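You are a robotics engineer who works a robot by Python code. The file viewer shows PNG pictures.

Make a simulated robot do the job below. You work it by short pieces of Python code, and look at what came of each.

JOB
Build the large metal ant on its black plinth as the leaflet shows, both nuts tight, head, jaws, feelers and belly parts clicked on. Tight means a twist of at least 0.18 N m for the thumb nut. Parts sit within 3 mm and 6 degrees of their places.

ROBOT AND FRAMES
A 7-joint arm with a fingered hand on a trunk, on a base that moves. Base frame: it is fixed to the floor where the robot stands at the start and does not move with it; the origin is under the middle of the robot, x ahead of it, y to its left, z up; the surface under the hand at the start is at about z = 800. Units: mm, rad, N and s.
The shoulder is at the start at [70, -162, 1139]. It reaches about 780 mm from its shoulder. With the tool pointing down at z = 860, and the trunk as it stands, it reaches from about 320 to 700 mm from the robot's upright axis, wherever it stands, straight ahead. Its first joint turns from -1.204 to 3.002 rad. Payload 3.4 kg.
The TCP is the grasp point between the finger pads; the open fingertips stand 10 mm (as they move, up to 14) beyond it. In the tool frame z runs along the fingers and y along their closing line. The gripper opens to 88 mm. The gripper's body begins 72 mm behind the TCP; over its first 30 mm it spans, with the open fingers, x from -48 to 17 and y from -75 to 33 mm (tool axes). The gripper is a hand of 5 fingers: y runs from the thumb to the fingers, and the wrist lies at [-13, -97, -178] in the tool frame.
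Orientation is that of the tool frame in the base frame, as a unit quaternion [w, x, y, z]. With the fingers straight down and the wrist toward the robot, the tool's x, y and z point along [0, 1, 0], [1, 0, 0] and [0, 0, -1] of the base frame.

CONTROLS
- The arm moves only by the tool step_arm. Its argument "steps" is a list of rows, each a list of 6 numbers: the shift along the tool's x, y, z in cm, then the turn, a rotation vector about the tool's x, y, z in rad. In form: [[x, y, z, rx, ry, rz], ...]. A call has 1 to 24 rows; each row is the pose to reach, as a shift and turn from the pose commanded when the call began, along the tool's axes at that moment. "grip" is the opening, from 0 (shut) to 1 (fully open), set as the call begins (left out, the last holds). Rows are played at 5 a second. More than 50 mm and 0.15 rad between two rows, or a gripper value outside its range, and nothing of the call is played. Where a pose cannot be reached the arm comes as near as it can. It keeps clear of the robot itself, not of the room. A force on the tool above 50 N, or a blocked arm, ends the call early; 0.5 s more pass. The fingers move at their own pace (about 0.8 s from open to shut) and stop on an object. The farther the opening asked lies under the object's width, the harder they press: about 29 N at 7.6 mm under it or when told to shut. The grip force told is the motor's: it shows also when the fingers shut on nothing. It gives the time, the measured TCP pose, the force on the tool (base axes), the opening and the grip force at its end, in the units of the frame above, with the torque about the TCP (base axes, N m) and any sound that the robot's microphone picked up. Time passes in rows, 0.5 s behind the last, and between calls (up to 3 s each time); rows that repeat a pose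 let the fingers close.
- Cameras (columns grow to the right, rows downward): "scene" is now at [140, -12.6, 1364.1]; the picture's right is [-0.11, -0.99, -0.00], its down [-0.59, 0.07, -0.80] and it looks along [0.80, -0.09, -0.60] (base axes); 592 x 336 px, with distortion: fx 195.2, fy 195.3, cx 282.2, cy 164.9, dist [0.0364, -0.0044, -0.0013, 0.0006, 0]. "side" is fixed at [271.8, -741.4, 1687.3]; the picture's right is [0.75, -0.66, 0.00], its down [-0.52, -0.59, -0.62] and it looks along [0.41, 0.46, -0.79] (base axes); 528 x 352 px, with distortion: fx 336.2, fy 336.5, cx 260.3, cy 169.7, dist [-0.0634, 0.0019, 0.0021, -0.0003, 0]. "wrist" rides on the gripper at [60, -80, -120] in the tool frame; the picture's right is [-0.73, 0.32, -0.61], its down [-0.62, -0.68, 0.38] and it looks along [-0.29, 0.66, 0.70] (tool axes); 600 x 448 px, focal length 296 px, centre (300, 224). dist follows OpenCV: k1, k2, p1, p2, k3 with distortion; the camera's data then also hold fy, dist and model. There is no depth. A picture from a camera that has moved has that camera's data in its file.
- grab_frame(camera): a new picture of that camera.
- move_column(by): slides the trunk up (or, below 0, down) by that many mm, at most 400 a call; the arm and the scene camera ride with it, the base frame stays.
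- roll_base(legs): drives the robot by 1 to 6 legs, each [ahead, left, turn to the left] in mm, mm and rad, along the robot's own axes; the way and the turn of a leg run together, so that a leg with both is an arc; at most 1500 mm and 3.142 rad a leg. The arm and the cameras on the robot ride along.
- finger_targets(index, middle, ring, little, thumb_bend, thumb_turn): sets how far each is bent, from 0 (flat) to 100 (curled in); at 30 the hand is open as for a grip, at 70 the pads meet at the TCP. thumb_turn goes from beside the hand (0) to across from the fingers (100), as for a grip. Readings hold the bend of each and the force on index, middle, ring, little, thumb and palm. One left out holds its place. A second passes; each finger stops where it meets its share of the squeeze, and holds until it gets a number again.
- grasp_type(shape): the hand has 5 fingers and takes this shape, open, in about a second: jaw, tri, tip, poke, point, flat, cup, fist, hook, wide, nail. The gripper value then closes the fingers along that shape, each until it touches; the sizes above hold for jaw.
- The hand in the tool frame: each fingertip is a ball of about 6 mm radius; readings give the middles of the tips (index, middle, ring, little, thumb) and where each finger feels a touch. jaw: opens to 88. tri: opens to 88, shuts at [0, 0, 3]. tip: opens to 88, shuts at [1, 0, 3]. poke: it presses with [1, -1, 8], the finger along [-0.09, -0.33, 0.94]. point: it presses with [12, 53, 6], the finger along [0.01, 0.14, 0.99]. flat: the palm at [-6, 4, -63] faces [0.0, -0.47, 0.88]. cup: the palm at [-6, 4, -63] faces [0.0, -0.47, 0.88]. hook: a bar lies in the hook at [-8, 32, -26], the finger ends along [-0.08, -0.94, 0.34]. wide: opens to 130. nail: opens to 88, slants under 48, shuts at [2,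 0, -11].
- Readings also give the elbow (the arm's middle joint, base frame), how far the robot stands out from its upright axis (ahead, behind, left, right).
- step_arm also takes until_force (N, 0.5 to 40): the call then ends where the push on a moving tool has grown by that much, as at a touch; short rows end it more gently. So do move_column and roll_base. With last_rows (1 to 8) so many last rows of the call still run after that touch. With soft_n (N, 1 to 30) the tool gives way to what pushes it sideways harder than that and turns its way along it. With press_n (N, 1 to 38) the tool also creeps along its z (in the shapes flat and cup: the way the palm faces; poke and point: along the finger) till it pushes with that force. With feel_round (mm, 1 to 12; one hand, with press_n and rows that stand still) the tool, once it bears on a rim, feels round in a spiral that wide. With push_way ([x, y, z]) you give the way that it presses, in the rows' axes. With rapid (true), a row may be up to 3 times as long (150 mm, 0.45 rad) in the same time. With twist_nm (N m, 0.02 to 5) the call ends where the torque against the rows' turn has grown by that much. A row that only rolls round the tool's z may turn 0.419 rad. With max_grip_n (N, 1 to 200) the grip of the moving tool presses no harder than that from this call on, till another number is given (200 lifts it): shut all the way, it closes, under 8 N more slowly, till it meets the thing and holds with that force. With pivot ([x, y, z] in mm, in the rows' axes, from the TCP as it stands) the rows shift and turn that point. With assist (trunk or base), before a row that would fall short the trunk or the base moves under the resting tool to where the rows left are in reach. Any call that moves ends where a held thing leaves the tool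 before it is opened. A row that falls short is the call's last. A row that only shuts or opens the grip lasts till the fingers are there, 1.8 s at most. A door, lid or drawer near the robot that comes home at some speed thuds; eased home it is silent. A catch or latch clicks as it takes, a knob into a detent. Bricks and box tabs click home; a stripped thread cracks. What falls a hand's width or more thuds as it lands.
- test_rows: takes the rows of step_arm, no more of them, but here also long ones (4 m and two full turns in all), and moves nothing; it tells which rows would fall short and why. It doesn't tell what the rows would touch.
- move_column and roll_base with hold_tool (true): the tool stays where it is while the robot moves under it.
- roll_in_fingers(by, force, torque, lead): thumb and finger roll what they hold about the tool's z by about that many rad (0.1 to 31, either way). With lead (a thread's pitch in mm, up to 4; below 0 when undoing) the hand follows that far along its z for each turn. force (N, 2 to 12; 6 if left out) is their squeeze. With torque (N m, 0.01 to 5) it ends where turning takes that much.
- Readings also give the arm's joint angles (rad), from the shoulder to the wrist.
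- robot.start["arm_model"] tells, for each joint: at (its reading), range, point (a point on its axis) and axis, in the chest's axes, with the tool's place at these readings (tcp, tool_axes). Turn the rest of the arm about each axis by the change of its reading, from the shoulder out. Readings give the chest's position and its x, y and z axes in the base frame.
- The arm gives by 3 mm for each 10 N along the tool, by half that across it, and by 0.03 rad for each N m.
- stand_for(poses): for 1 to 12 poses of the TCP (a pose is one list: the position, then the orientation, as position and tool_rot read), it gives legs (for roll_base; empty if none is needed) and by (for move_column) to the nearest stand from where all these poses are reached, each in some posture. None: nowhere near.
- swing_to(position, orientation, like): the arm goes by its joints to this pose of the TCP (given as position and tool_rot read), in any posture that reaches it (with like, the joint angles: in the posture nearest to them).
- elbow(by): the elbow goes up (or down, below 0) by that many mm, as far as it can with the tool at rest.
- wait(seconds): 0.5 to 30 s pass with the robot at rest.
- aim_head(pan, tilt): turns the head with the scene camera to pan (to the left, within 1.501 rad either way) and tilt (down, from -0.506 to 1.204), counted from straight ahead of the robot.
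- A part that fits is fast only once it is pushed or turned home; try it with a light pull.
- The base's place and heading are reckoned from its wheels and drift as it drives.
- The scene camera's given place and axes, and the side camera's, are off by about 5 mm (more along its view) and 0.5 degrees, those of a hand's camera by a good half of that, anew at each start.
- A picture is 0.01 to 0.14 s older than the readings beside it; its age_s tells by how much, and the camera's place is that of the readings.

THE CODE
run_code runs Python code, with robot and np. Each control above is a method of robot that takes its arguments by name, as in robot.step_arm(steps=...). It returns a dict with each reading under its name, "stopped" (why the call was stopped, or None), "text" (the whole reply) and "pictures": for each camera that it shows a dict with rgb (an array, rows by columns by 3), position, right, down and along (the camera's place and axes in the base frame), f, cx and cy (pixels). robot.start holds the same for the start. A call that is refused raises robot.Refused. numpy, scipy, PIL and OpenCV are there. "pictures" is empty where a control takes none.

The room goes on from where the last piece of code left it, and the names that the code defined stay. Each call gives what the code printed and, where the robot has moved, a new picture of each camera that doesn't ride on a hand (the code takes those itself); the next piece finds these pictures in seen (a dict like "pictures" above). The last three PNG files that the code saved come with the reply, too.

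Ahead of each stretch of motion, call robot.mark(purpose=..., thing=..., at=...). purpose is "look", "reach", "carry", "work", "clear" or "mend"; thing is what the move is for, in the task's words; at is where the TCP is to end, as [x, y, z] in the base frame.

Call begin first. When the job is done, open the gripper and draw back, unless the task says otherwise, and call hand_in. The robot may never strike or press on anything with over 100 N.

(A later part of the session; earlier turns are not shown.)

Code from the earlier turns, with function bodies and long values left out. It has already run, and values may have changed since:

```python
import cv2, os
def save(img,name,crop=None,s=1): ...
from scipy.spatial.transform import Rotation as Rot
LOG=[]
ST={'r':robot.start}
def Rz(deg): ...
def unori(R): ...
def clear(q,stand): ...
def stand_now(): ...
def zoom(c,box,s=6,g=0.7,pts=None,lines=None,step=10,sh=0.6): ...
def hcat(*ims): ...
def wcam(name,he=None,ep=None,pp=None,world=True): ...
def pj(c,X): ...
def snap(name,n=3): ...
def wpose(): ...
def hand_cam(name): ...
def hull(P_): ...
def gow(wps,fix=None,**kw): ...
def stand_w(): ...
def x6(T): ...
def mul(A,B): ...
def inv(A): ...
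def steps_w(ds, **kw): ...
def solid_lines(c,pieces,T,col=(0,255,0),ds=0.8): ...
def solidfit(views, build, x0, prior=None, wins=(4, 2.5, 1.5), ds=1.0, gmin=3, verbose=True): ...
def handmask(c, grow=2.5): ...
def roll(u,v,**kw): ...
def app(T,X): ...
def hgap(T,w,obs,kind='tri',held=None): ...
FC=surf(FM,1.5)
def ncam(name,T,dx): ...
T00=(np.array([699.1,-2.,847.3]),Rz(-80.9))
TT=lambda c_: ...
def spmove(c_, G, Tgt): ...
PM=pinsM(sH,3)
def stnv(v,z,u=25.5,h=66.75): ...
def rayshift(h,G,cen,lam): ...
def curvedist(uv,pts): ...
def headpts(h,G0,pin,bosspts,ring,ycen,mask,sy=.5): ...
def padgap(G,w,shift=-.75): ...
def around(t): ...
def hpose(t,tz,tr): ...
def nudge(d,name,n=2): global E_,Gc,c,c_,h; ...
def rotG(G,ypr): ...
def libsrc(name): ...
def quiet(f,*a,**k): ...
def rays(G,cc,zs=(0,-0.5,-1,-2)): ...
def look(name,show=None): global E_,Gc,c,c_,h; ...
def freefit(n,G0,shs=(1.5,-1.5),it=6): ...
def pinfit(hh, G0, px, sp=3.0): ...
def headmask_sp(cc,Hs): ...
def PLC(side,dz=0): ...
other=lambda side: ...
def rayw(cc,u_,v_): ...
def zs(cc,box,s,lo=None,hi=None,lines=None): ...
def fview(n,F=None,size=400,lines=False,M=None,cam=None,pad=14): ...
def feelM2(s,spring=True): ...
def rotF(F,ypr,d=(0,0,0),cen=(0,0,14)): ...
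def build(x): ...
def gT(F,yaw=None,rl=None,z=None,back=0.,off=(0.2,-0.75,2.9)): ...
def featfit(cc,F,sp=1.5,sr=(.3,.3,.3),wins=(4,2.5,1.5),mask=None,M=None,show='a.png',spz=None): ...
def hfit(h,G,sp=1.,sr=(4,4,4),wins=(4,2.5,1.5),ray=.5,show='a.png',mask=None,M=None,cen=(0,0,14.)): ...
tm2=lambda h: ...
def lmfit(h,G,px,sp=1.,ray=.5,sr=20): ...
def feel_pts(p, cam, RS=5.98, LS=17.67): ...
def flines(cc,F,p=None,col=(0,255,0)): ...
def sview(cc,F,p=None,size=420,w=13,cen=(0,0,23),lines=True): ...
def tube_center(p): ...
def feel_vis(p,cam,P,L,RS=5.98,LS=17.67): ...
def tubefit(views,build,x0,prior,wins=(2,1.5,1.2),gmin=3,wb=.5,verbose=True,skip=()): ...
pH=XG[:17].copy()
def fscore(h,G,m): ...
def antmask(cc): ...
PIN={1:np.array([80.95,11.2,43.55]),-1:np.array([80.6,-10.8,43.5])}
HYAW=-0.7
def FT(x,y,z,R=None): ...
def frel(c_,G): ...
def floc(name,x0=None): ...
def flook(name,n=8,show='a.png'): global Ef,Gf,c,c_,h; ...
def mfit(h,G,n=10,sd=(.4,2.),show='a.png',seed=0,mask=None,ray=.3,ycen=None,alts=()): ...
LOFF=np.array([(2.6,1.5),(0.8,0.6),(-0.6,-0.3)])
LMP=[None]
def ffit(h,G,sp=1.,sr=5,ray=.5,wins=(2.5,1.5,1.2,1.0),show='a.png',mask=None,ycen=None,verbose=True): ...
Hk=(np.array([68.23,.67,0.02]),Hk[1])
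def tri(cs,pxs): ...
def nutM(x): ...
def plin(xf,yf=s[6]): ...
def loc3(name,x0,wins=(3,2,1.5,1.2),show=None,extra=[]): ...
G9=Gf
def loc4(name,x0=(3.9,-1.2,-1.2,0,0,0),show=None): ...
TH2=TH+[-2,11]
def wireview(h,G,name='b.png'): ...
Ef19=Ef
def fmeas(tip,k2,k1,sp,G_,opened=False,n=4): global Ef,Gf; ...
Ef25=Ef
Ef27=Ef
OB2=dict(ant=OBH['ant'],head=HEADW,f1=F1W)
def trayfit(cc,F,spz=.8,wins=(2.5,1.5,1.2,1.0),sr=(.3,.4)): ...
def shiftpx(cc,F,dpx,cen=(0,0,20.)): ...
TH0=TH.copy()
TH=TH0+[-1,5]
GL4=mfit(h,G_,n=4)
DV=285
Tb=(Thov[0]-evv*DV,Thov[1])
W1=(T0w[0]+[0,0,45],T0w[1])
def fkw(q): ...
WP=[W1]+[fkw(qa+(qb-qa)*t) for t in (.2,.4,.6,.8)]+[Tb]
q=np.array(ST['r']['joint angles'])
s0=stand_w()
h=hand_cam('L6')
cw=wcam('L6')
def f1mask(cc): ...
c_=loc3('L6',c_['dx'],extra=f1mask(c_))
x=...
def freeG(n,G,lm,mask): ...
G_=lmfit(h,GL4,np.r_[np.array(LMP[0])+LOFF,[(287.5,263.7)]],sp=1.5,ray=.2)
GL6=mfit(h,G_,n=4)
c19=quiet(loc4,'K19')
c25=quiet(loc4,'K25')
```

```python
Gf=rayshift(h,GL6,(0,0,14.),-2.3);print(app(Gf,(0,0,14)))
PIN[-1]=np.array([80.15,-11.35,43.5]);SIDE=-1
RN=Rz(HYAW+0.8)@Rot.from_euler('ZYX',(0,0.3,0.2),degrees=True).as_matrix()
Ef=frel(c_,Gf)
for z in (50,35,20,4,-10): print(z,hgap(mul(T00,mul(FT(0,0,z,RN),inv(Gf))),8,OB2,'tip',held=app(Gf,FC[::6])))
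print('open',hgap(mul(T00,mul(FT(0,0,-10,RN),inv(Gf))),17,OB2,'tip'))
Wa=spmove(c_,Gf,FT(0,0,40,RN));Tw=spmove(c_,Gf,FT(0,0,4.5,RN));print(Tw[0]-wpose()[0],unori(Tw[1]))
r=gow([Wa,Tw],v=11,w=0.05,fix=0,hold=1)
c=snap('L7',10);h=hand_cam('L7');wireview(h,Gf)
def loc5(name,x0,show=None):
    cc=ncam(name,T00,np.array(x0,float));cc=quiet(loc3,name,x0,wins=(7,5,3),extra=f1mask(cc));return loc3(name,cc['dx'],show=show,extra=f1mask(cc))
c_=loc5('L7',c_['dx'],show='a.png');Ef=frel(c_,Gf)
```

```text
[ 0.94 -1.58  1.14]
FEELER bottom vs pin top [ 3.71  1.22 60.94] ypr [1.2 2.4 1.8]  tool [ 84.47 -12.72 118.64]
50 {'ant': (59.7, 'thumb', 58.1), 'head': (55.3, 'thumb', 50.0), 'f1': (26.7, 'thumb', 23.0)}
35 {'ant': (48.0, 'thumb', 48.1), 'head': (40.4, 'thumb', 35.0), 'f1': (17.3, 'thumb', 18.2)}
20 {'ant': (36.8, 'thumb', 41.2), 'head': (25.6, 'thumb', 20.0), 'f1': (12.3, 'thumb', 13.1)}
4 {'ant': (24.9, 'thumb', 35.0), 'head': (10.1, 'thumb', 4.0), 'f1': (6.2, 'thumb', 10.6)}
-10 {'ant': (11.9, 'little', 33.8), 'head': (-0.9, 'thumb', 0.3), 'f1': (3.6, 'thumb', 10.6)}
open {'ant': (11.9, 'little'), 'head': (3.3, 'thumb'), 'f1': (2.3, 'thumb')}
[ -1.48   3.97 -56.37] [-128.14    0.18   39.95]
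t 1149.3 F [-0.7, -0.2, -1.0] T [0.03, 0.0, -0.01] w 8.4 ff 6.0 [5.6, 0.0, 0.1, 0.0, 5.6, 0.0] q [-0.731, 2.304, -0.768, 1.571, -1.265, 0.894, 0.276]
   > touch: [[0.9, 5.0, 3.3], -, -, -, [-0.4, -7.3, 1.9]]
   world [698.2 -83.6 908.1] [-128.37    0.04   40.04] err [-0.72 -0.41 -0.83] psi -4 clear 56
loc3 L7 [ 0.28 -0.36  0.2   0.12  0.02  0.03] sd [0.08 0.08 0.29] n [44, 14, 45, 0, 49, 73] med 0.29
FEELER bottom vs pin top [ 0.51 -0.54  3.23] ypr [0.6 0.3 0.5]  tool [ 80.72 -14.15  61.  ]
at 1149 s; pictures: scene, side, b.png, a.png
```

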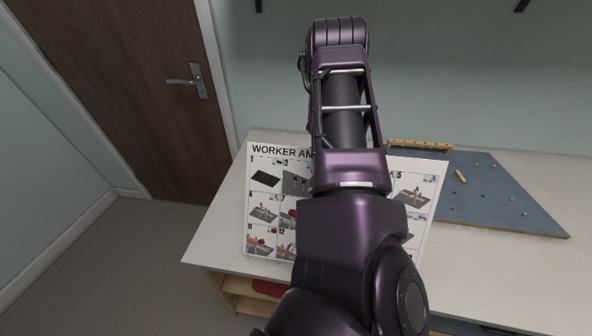

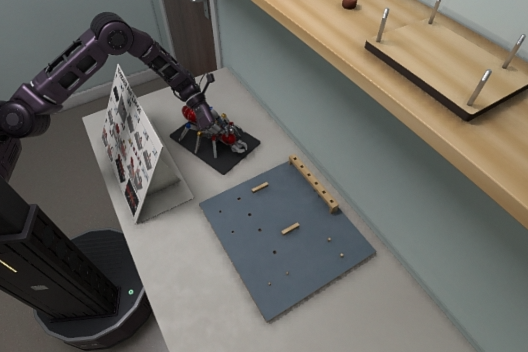

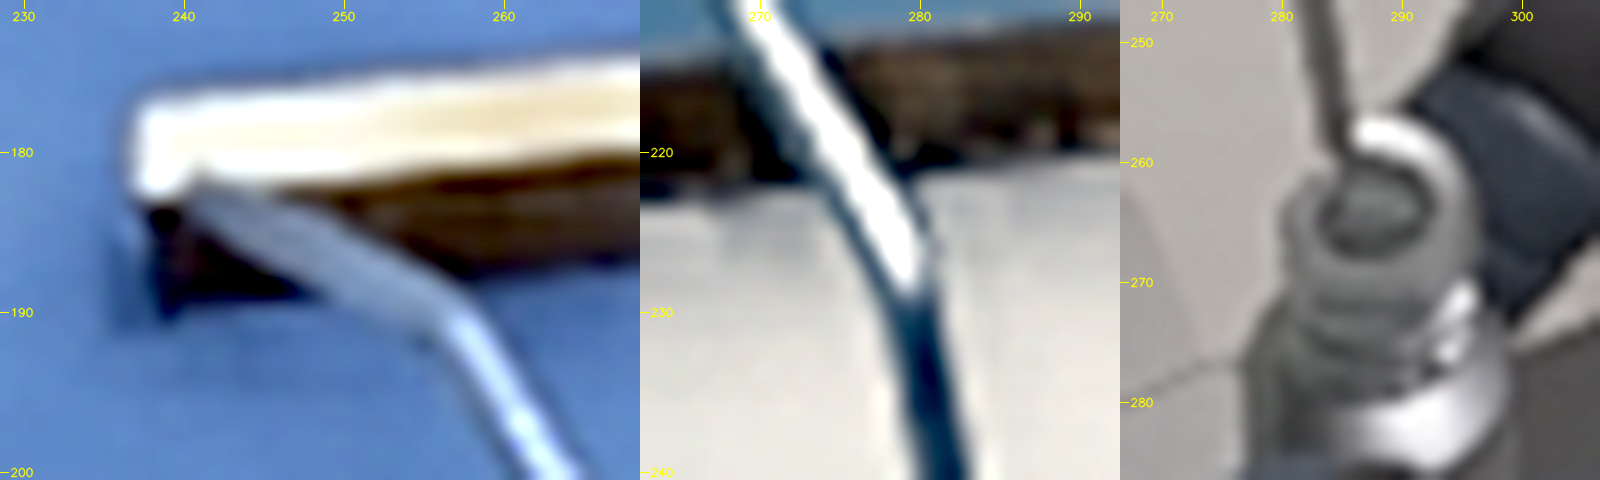

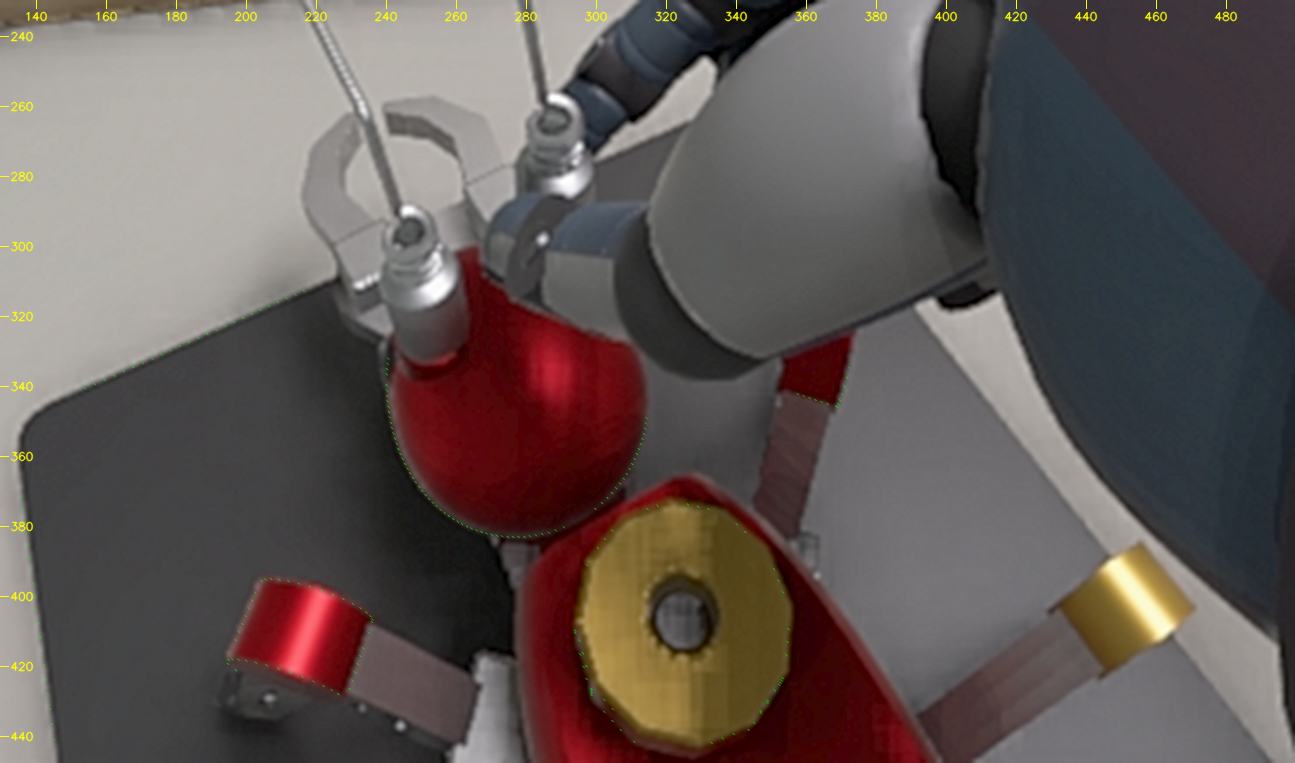

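```python
def fit1(cc,F0,show='a.png'):
    m=handmask(cc,1.)+[TH];best_=None
    for dy in (-1.5,0,1.5):
        F=shiftpx(cc,(np.r_[F0[0][:2],33.3],F0[1]),(0,dy))
        x=tubefit([(cc,m)],lambda x:[(pH,rotF(F,x[3:],x[:3],(0,0,0)))],np.zeros(6),lambda x:np.r_[x[:2]/1,x[2]/.05,x[3:]/3],wins=(2,1.5,1.2,1.0),wb=.4,verbose=False)
        F=rotF(F,x[3:],x[:3],(0,0,0));sc=fscore(cc,F,m);print(round(sc,3),x6(F).round(2))
        if best_ is None or sc>best_[0]: best_=(sc,F)
    F=best_[1];save(np.hstack([sview(cc,F,size=500,cen=(0,0,14),w=18,lines=False),sview(cc,F,size=500,cen=(0,0,14),w=18),sview(cc,F,size=500,cen=(22,0,42),w=28)]),show);return F
print(x6(Ef27));FA=fit1(c_,Ef27)
cL6=quiet(loc5,'L6',[.19,-.53,.64,0,0,0]);FB=fit1(cL6,Ef27,'b.png')
```

```text
[79.91 11.3  33.42  1.43  2.32  0.42]
5.274 [80.08 10.98 33.3   1.12  3.49  0.52]
5.568 [80.36 10.73 33.3   1.74  1.91 -0.28]
5.647 [80.3  10.73 33.3   1.75  1.43 -0.32]
5.394 [80.66 10.97 33.3   1.86  1.24  0.05]
5.386 [80.61 11.01 33.3   1.85  1.32  0.08]
5.115 [79.06 11.35 33.3   1.79  3.58  0.8 ]
at 1149 s; pictures: a.png, b.png
```

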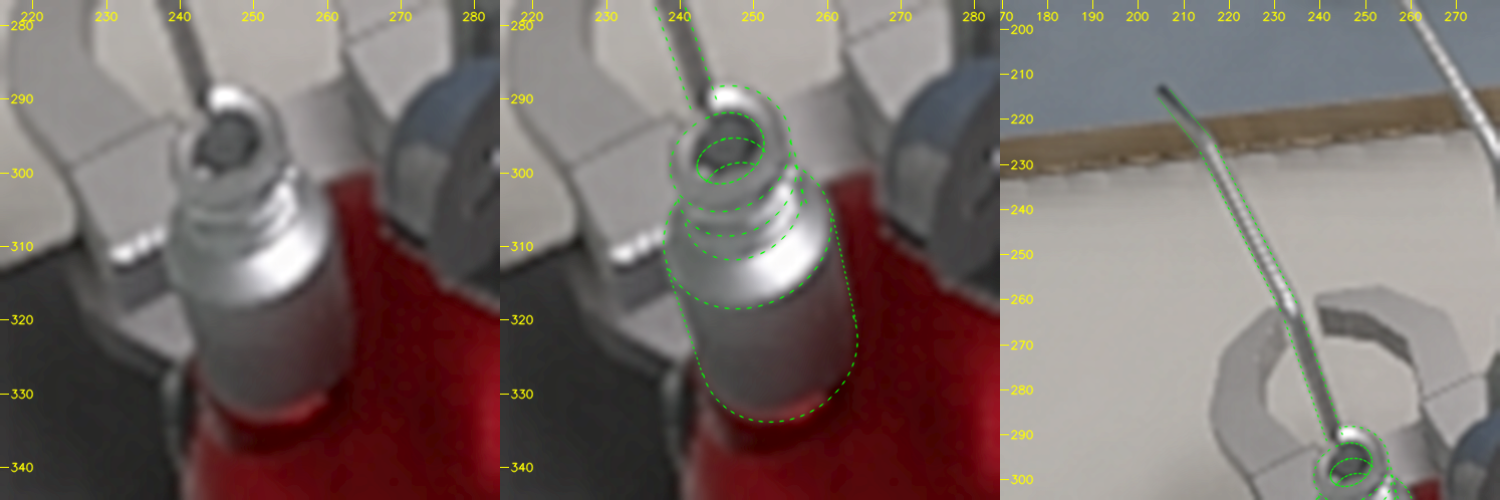

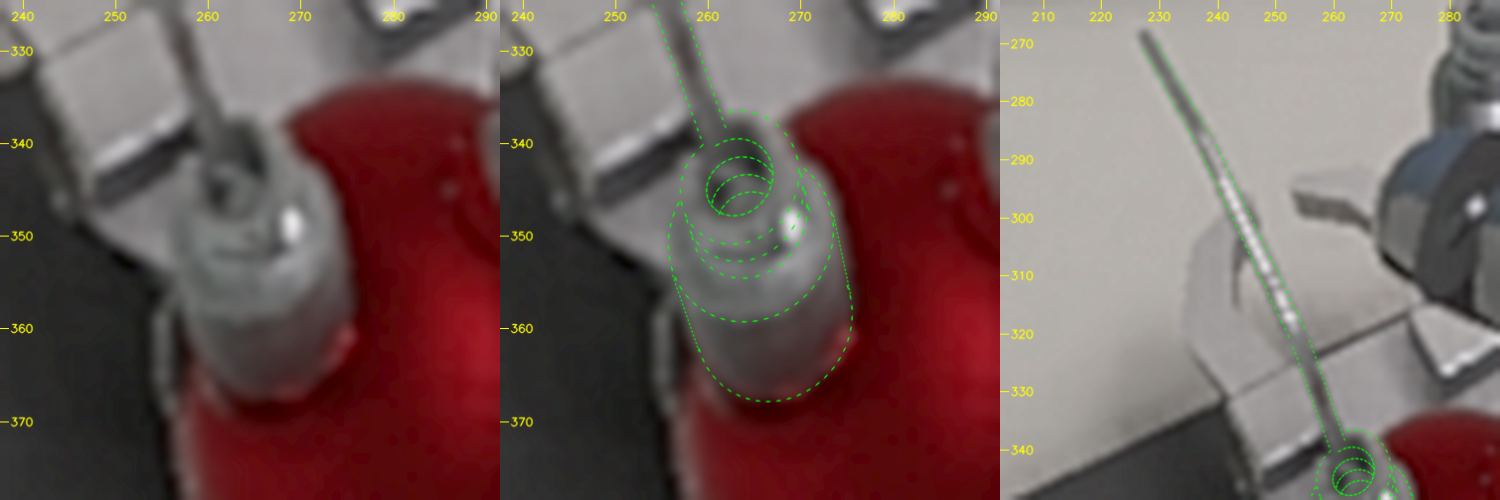

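```python
import inspect
c=snap('L8',10);c_=loc5('L8',c_['dx']);h=hand_cam('L8');Ef=frel(c_,Gf);print(x6(FA).round(2), HYAW, PIN)
print(wpose()[0],unori(wpose()[1]))
print(c['rgb'].shape if 'rgb' in c else c.keys())
import PIL.Image as PI
save(cv2.resize(np.clip(h['rgb'],0,255).astype(np.uint8),None,fx=2,fy=2,interpolation=cv2.INTER_CUBIC),'a.png')
save(np.hstack([sview(h,Gf,size=600,cen=(0,0,5),w=16,lines=False),sview(h,Gf,size=600,cen=(0,0,5),w=16)]),'b.png')
```

```text
loc3 L8 [ 0.27 -0.34  0.25  0.11  0.02  0.02] sd [0.08 0.08 0.29] n [44, 14, 48, 0, 48, 73] med 0.30
FEELER bottom vs pin top [ 0.5  -0.52  3.28] ypr [0.6 0.3 0.5]  tool [ 80.7  -14.13  61.05]
[80.3  10.73 33.3   1.75  1.43 -0.32] -0.7 {1: array([80.95, 11.2 , 43.55]), -1: array([ 80.15, -11.35,  43.5 ])}
[698.2 -83.6 908.1] [-128.37    0.04   40.04]
(448, 600, 3)
at 1149 s; pictures: a.png, b.png
```

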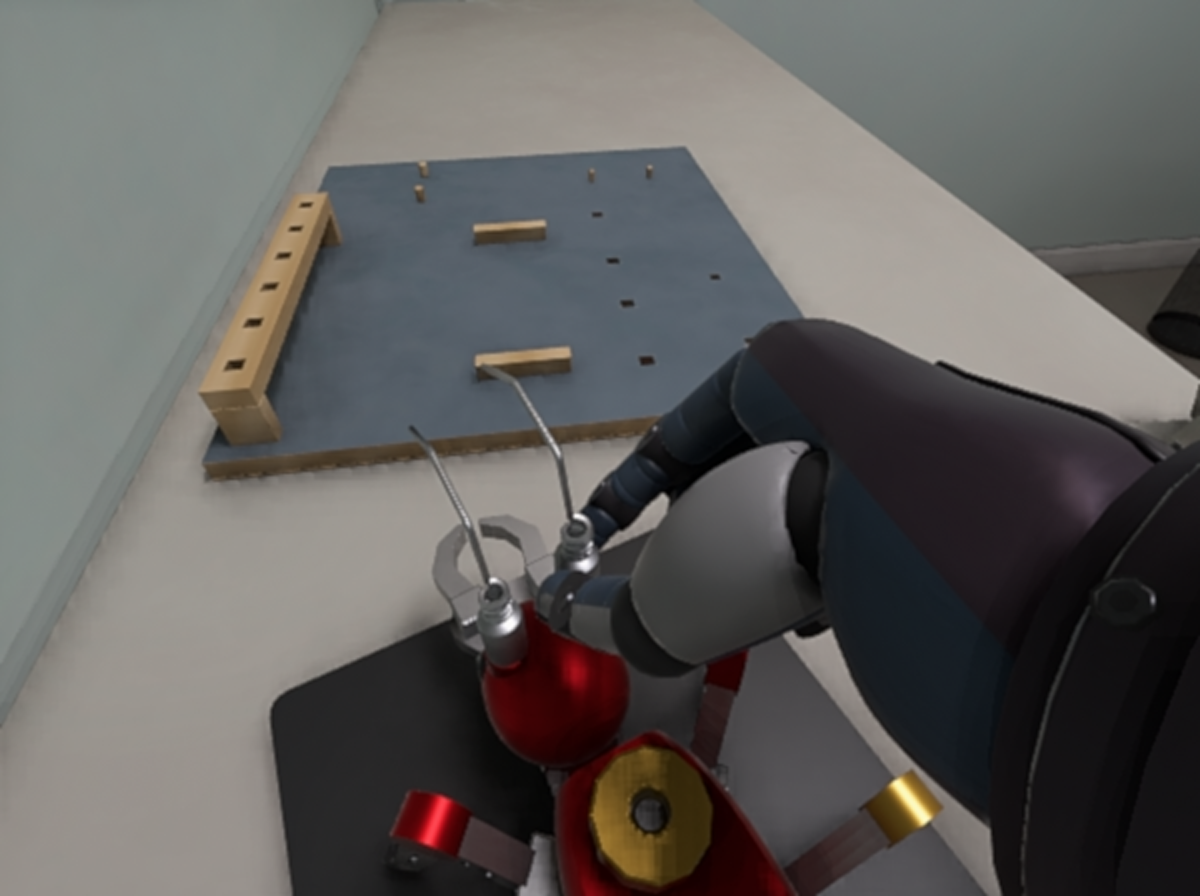

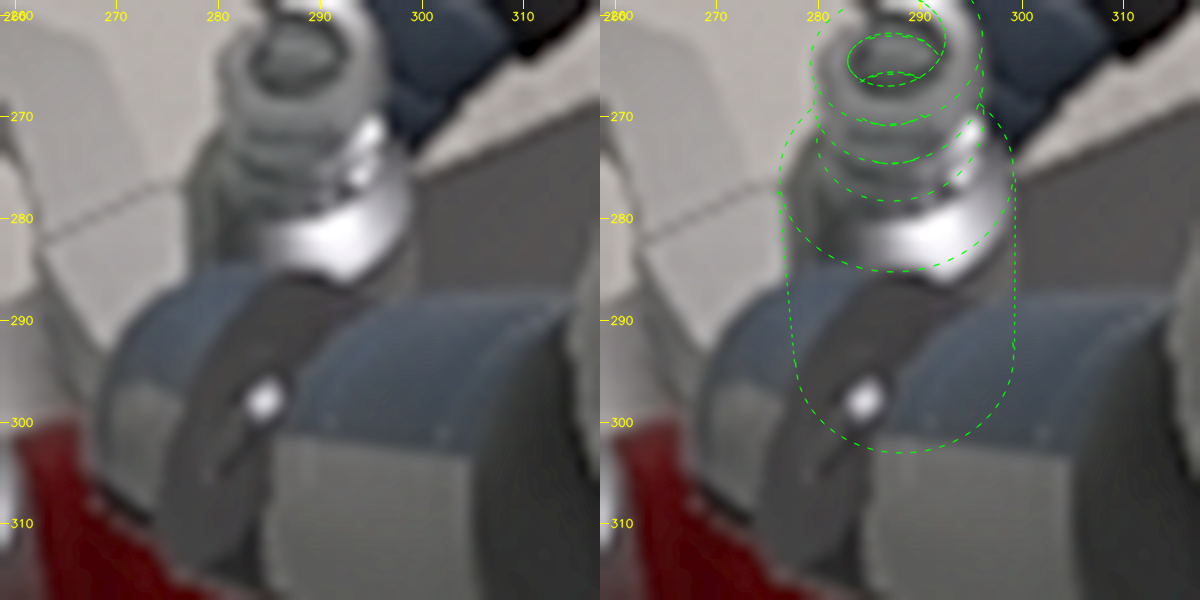

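```python
d=np.array([-0.45,0.55,-3.1])
robot.mark(purpose='carry',thing='second feeler',at=[float(a) for a in wpose()[0]+T00[1]@d])
r=steps_w([T00[1]@(d*[1,1,.5]),T00[1]@d,T00[1]@d])
c=snap('L9',10);c_=loc5('L9',c_['dx']);h=hand_cam('L9');Ef=frel(c_,Gf);wireview(h,Gf)
save(np.hstack([sview(h,Gf,size=500,cen=(0,0,22),w=14,lines=False),sview(h,Gf,size=500,cen=(0,0,22),w=14),sview(h,Gf,size=500,cen=(22,0,42),w=24)]),'a.png')
```

```text
t 1150.0 F [0.4, -0.4, 0.0] T [-0.03, -0.02, 0.0] w 8.4 ff 6.3 [5.6, 0.0, 0.0, 0.1, 5.6, 0.0] q [-0.742, 2.3, -0.757, 1.569, -1.267, 0.895, 0.283]
   > touch: [[1.4, 5.0, 2.1], -, -, -, [-0.4, -6.0, 1.3]]
   moved [ 0.64  2.32 -1.4 ] world [698.85 -81.28 906.7 ] [-128.37   -0.07   40.04] clear 54
loc3 L9 [ 1.23 -0.85 -1.32  0.06  0.03 -0.05] sd [0.07 0.08 0.3 ] n [45, 9, 45, 0, 55, 64] med 0.26
FEELER bottom vs pin top [-0.74 -0.02  0.31] ypr [0.6 0.3 0.5]  tool [ 79.48 -13.64  58.08]
at 1150 s; pictures: scene, side, b.png, a.png
```

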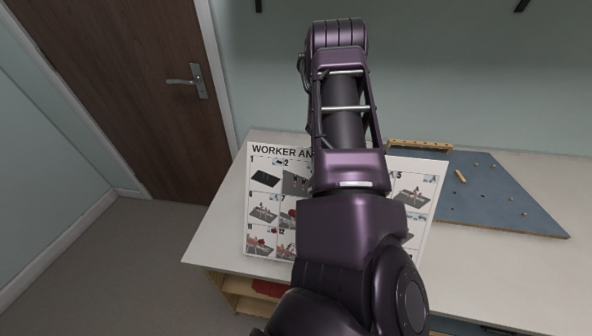

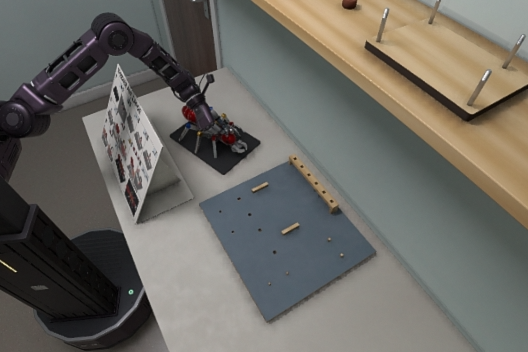

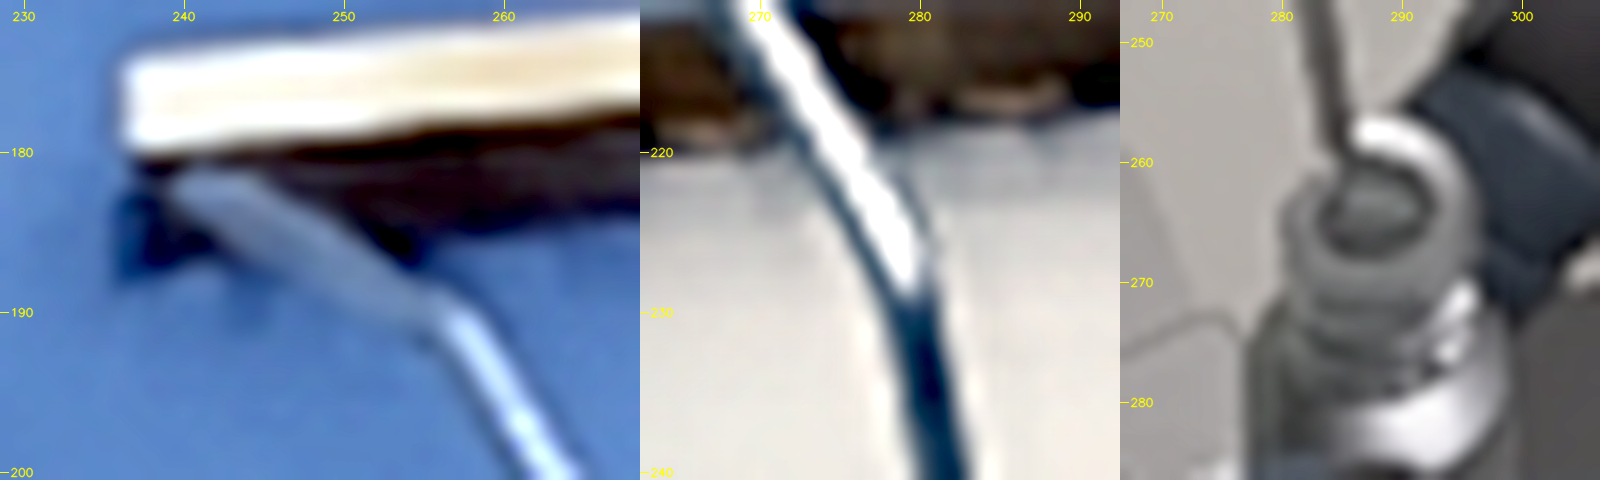

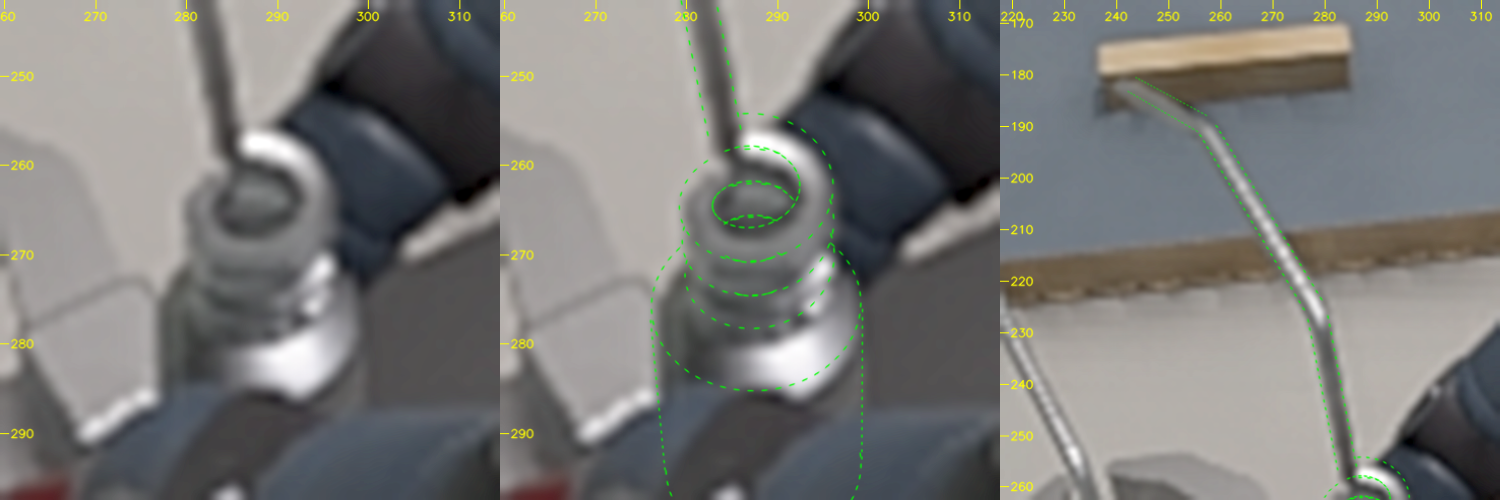

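```python
d=np.array([0.6,0.05,-0.2])
r=steps_w([T00[1]@d,T00[1]@d])
c=snap('L10',10);c_=loc5('L10',c_['dx']);h=hand_cam('L10');Ef=frel(c_,Gf)
save(np.hstack([sview(h,Gf,size=500,cen=(0,0,22),w=14,lines=False),sview(h,Gf,size=500,cen=(0,0,22),w=14),sview(h,Gf,size=500,cen=(22,0,42),w=24)]),'a.png')
```

```text
t 1150.7 F [-0.8, 0.9, 1.0] T [0.01, -0.03, 0.02] w 8.4 ff 6.0 [5.6, 0.0, 0.1, 0.0, 5.6, 0.1] q [-0.742, 2.299, -0.757, 1.567, -1.269, 0.894, 0.283]
   > touch: [[0.6, 4.9, 3.6], -, -, -, [0.3, -7.8, 1.8]]
   moved [-0.77 -1.32 -1.9 ] world [698.08 -82.6  904.8 ] [-128.37    0.04   40.04] clear 55
loc3 L10 [ 0.61  0.04 -0.47  0.15 -0.01  0.04] sd [0.07 0.07 0.29] n [45, 8, 57, 0, 53, 66] med 0.30
FEELER bottom vs pin top [-0.16 -0.09 -0.74] ypr [0.6 0.2 0.5]  tool [ 80.04 -13.71  57.03]
at 1151 s; pictures: scene, side, a.png
```

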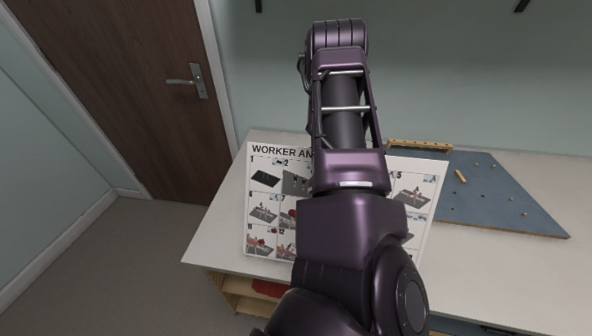

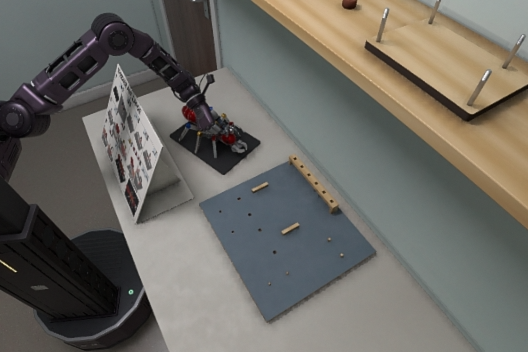

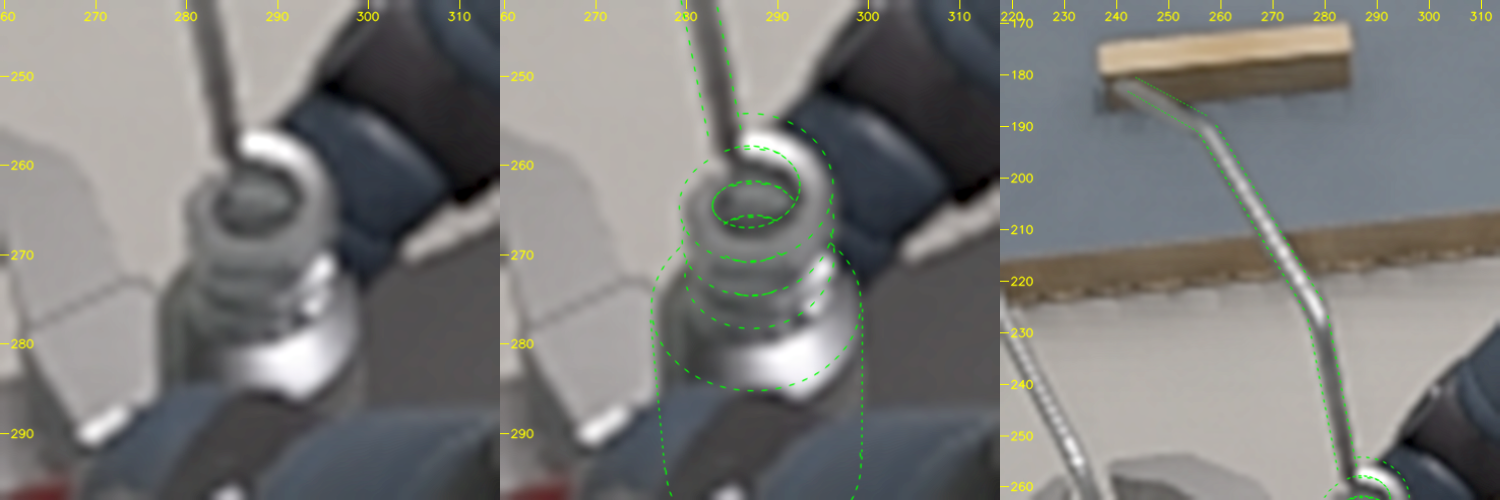

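```python
d=np.array([0.1,0.05,-2.0])
r=steps_w([T00[1]@d*.5,T00[1]@d,T00[1]@d])
c=snap('L11',10);c_=loc5('L11',c_['dx']);h=hand_cam('L11');Ef=frel(c_,Gf);wireview(h,Gf)
save(np.hstack([sview(h,Gf,size=500,cen=(0,0,22),w=14,lines=False),sview(h,Gf,size=500,cen=(0,0,22),w=14),sview(h,Gf,size=500,cen=(22,0,42),w=24)]),'a.png')
```

```text
t 1151.3 F [-0.5, 1.0, 1.3] T [0.01, 0.01, 0.02] w 8.8 ff 5.9 [5.9, 0.0, 0.1, 0.1, 5.7, 0.0] q [-0.747, 2.293, -0.754, 1.56, -1.269, 0.894, 0.283]
   > touch: [[-0.3, 5.4, 2.9], -, -, -, [0.2, -6.4, 2.2]]
   moved [-0.37 -1.01  0.1 ] world [697.7  -83.61 904.9 ] [-128.37    0.04   40.04] clear 54
loc3 L11 [ 0.47  1.14 -1.96  0.17 -0.01  0.04] sd [0.07 0.08 0.28] n [45, 11, 50, 0, 58, 69] med 0.34
FEELER bottom vs pin top [ 0.64  0.48 -2.13] ypr [0.6 0.2 0.5]  tool [ 80.84 -13.15  55.64]
at 1151 s; pictures: scene, side, b.png, a.png
```

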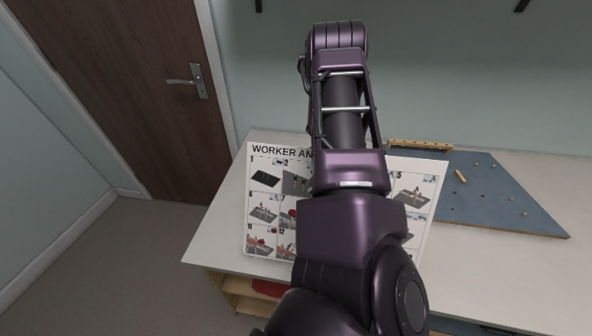

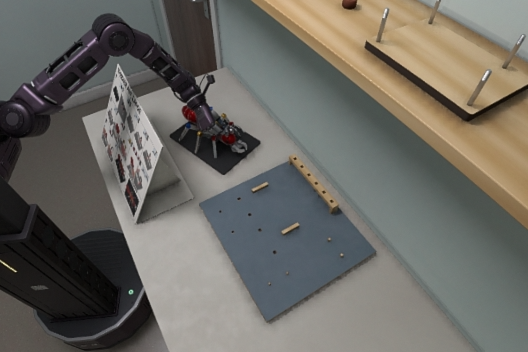

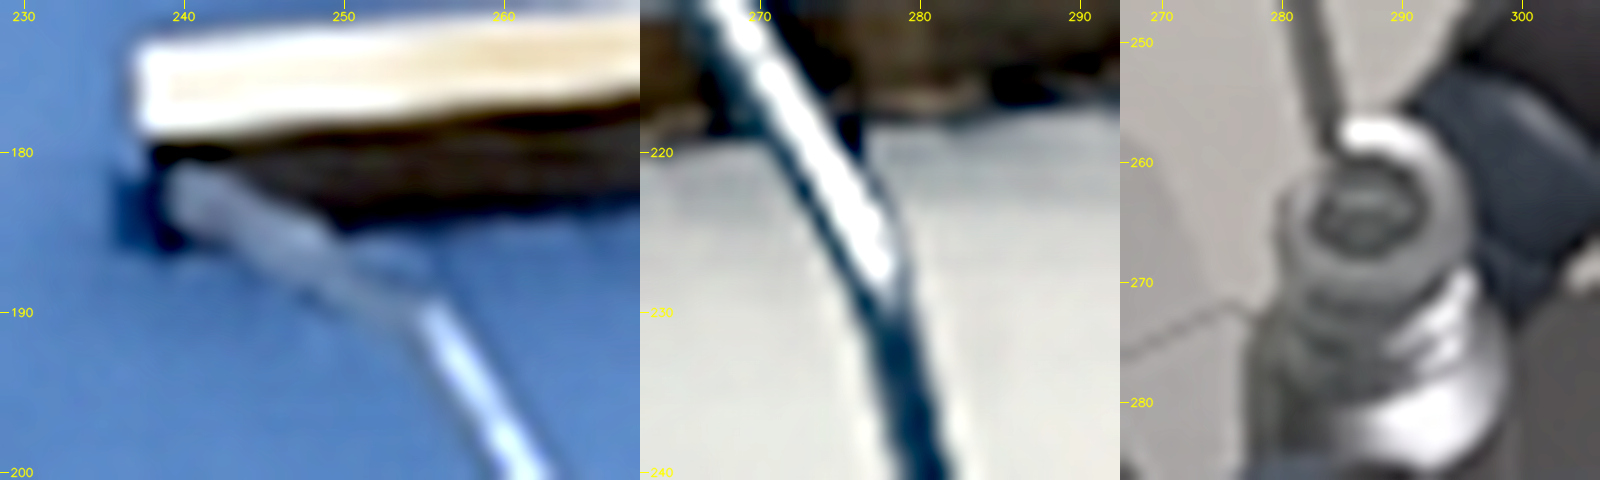

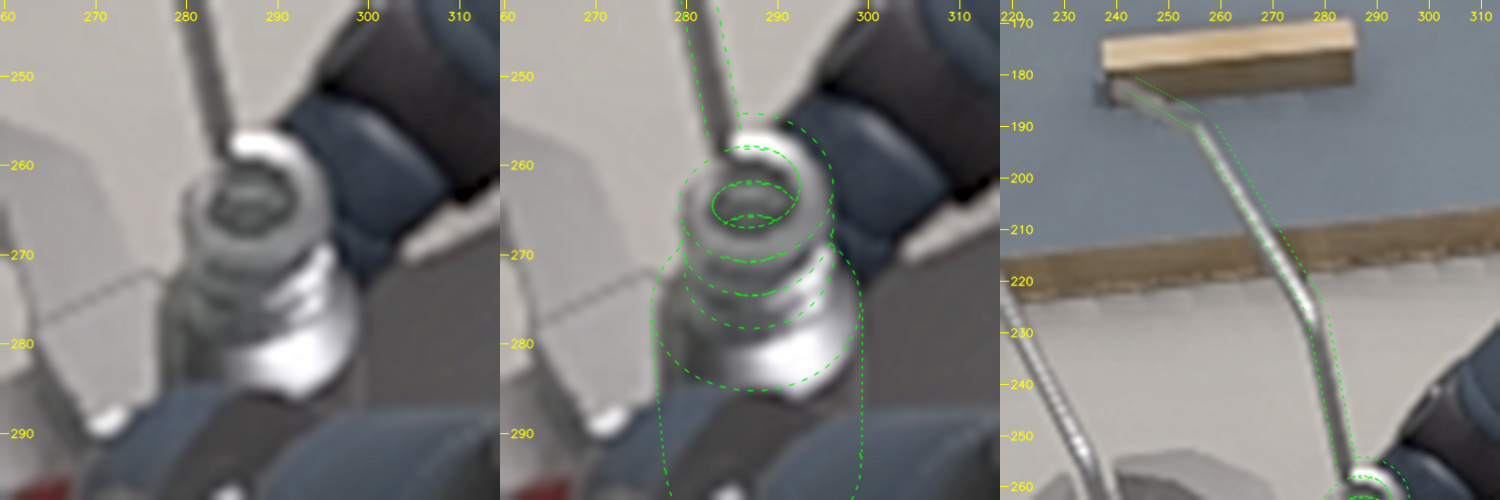

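```python
Gf_L10=Gf
fmeas((239.6,182.3),(254.8,190.2),(277.7,226),(286.7,263.7),Gf)
print(x6(mul(inv(Gf_L10),Gf)).round(2))
for k in LOG[-3:]: print(k[1]['fingertips'],k[1]['force'])
```

```text
lm [-0.1 -0.4  0.2 -0.1  1.5 -0.2] [-0.2 -0.   0.4  0.2 -0.2  0.3  0.  -0.5]
  5.978 grip pt [ 0.69 -1.84  1.11] bottom [-8.58 -2.03 11.6 ] rel G3 [-3.1  3.  -1.9]
  5.970 grip pt [ 0.7  -1.83  1.13] bottom [-8.56 -2.02 11.63] rel G3 [-3.1  3.  -1.8]
  5.965 grip pt [ 0.7  -1.83  1.12] bottom [-8.56 -2.03 11.62] rel G3 [-3.1  3.  -1.8]
  5.952 grip pt [ 0.61 -1.72  1.14] bottom [-8.7  -1.79 11.59] rel G3 [-3.1  2.8 -2.4]
[[0.2, -0.3], [0.3, 0.0], [-0.1, 0.3]]
FEELER bottom vs pin top [-0.01  0.34 -2.26] ypr [ 0.4  1.5 -0.3]  tool [ 80.84 -13.15  55.64]
axis in tool [ 0.03 -1.85  1.86]
[-0.65 -0.14 -0.13 -0.25  1.31 -0.78]
[[1.7, 8.7, 2.7], [-6.6, -2.9, -49.6], [-21.1, -4.3, -54.3], [-31.1, -4.0, -58.6], [-0.4, -12.0, 1.9]] [0.4, -0.4, 0.0]
[[1.7, 8.7, 2.7], [-6.6, -2.9, -49.6], [-21.1, -4.3, -54.3], [-31.1, -4.0, -58.6], [-0.4, -12.0, 1.9]] [-0.8, 0.9, 1.0]
[[1.7, 8.7, 2.7], [-6.6, -2.9, -49.6], [-21.1, -4.3, -54.3], [-31.1, -4.0, -58.6], [0.4, -11.1, 2.0]] [-0.5, 1.0, 1.3]
at 1151 s; pictures: a.png
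```

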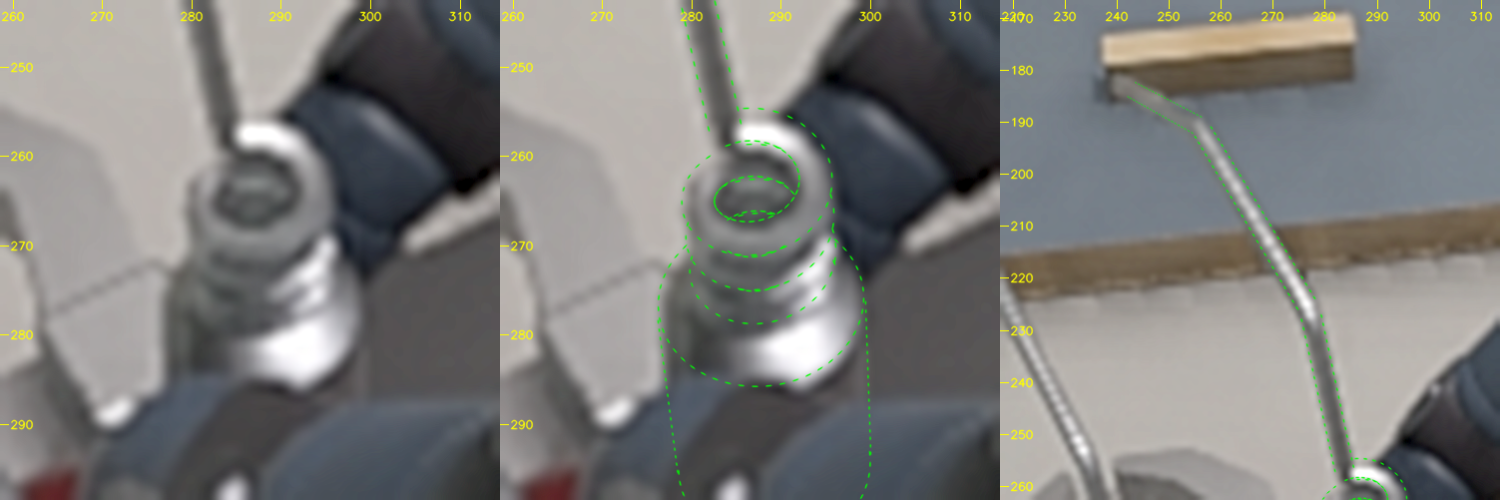

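```python
d=np.array([-0.4,-0.2,-3.2])
r=steps_w([T00[1]@(d*[1,1,.35]),T00[1]@(d*[1,1,.7]),T00[1]@d,T00[1]@d])
c=snap('L12',10);c_=loc5('L12',c_['dx']);h=hand_cam('L12');Ef=frel(c_,Gf);wireview(h,Gf);print(r['fingertips'])
save(np.hstack([sview(h,Gf,size=500,cen=(0,0,22),w=14,lines=False),sview(h,Gf,size=500,cen=(0,0,22),w=14),sview(h,Gf,size=500,cen=(22,0,42),w=24)]),'a.png')
```

```text
t 1152.2 F [-0.7, -1.5, 0.7] T [-0.02, 0.01, 0.02] w 8.9 ff 5.9 [6.4, 0.0, 0.0, 0.0, 5.6, 0.0] q [-0.757, 2.292, -0.745, 1.56, -1.272, 0.894, 0.291]
   > touch: [[0.8, 4.9, 3.4], -, -, -, [0.7, -6.8, 1.8]]
   moved [ 0.38  0.71 -3.5 ] world [698.09 -82.9  901.4 ] [-128.37    0.04   40.04] clear 53
loc3 L12 [ 0.43  0.06 -1.26  0.15 -0.02  0.01] sd [0.07 0.07 0.29] n [45, 8, 48, 0, 50, 65] med 0.24
FEELER bottom vs pin top [-0.69 -0.25 -5.06] ypr [ 0.4  1.5 -0.3]  tool [ 80.16 -13.73  52.84]
[[0.4, 8.1, 3.5], [-6.6, -2.9, -49.6], [-21.1, -4.3, -54.3], [-31.1, -4.0, -58.6], [1.1, -11.1, 1.9]]
at 1152 s; pictures: scene, side, b.png, a.png
```

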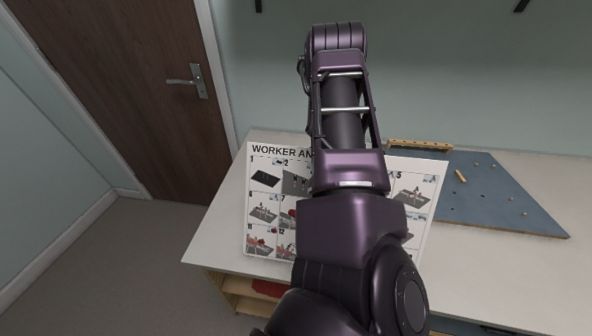

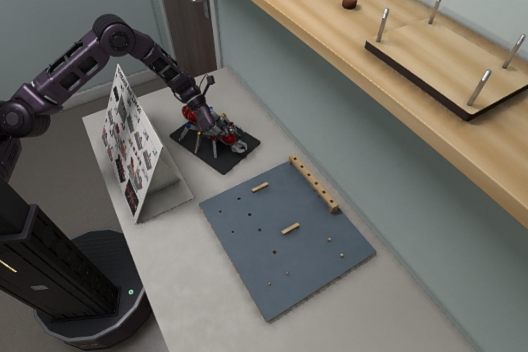

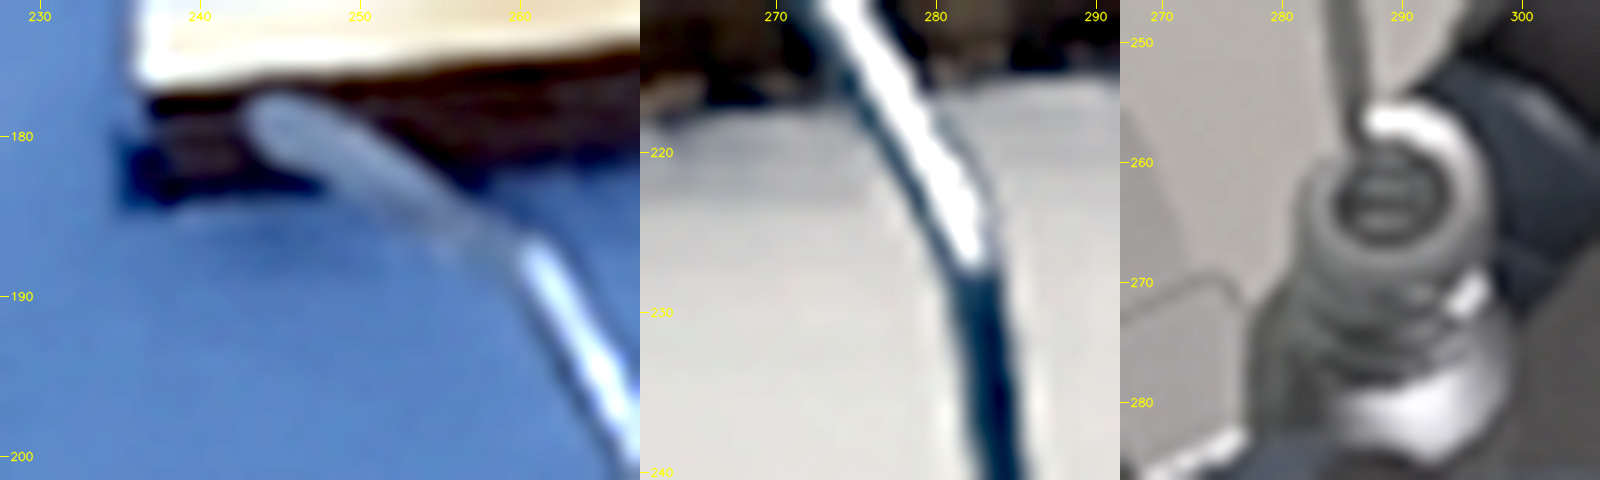

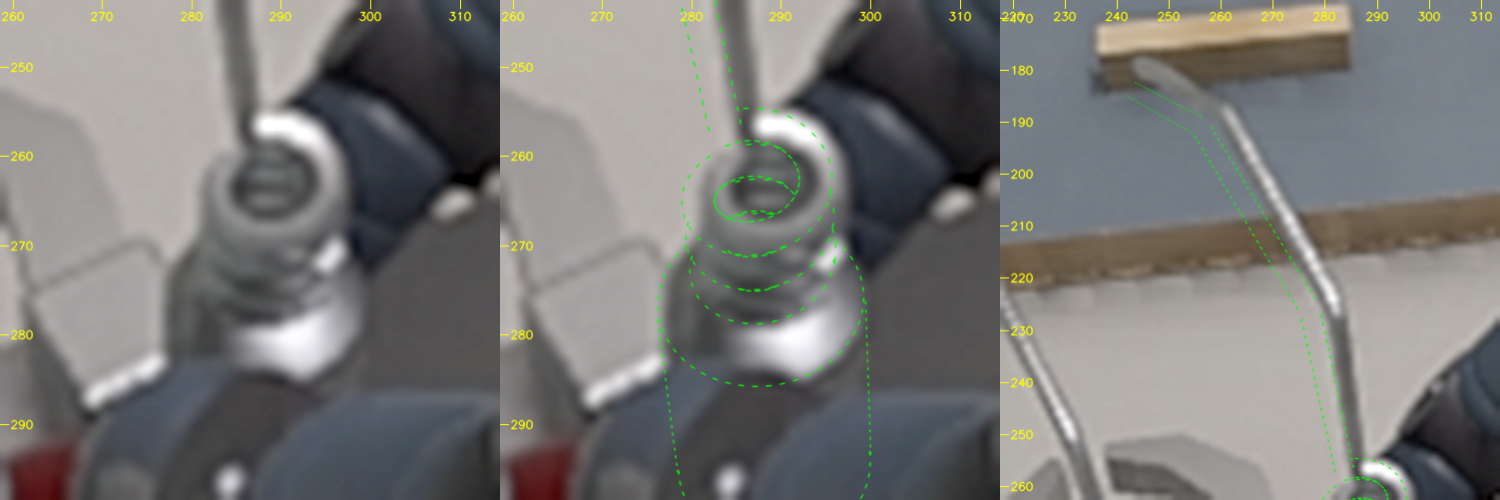

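```python
Gf_L11=Gf
fmeas((244.3,178.8),(260.4,187.2),(282.6,225.3),(289.2,262.6),Gf)
print(x6(mul(inv(Gf_L10),Gf)).round(2))
```

```text
lm [ 0.1  0.4 -0.3 -1.2 -1.6  2.7] [-0.2 -0.3  0.4  0.8 -0.3 -0.3 -0.  -0.2]
  5.907 grip pt [ 0.84 -1.56  0.99] bottom [-7.79 -1.97 12.  ] rel G3 [-4.4  1.2  1.1]
  5.877 grip pt [ 0.85 -1.54  1.  ] bottom [-7.78 -1.96 12.01] rel G3 [-4.3  1.2  1.1]
  5.876 grip pt [ 0.87 -1.56  1.  ] bottom [-7.74 -2.05 12.02] rel G3 [-4.3  1.3  1.3]
  5.872 grip pt [ 0.9  -1.45  1.01] bottom [-7.72 -1.97 12.02] rel G3 [-4.3  1.4  1.4]
[[-0.2, -0.3], [0.4, 0.6], [-0.2, 0.0]]
FEELER bottom vs pin top [-0.02  0.29 -4.86] ypr [-0.9 -0.3  2.7]  tool [ 80.16 -13.73  52.84]
axis in tool [ 0.23 -1.59  1.77]
[ 0.02  0.4   0.07 -1.5  -0.49  2.2 ]
at 1152 s; pictures: a.png
```

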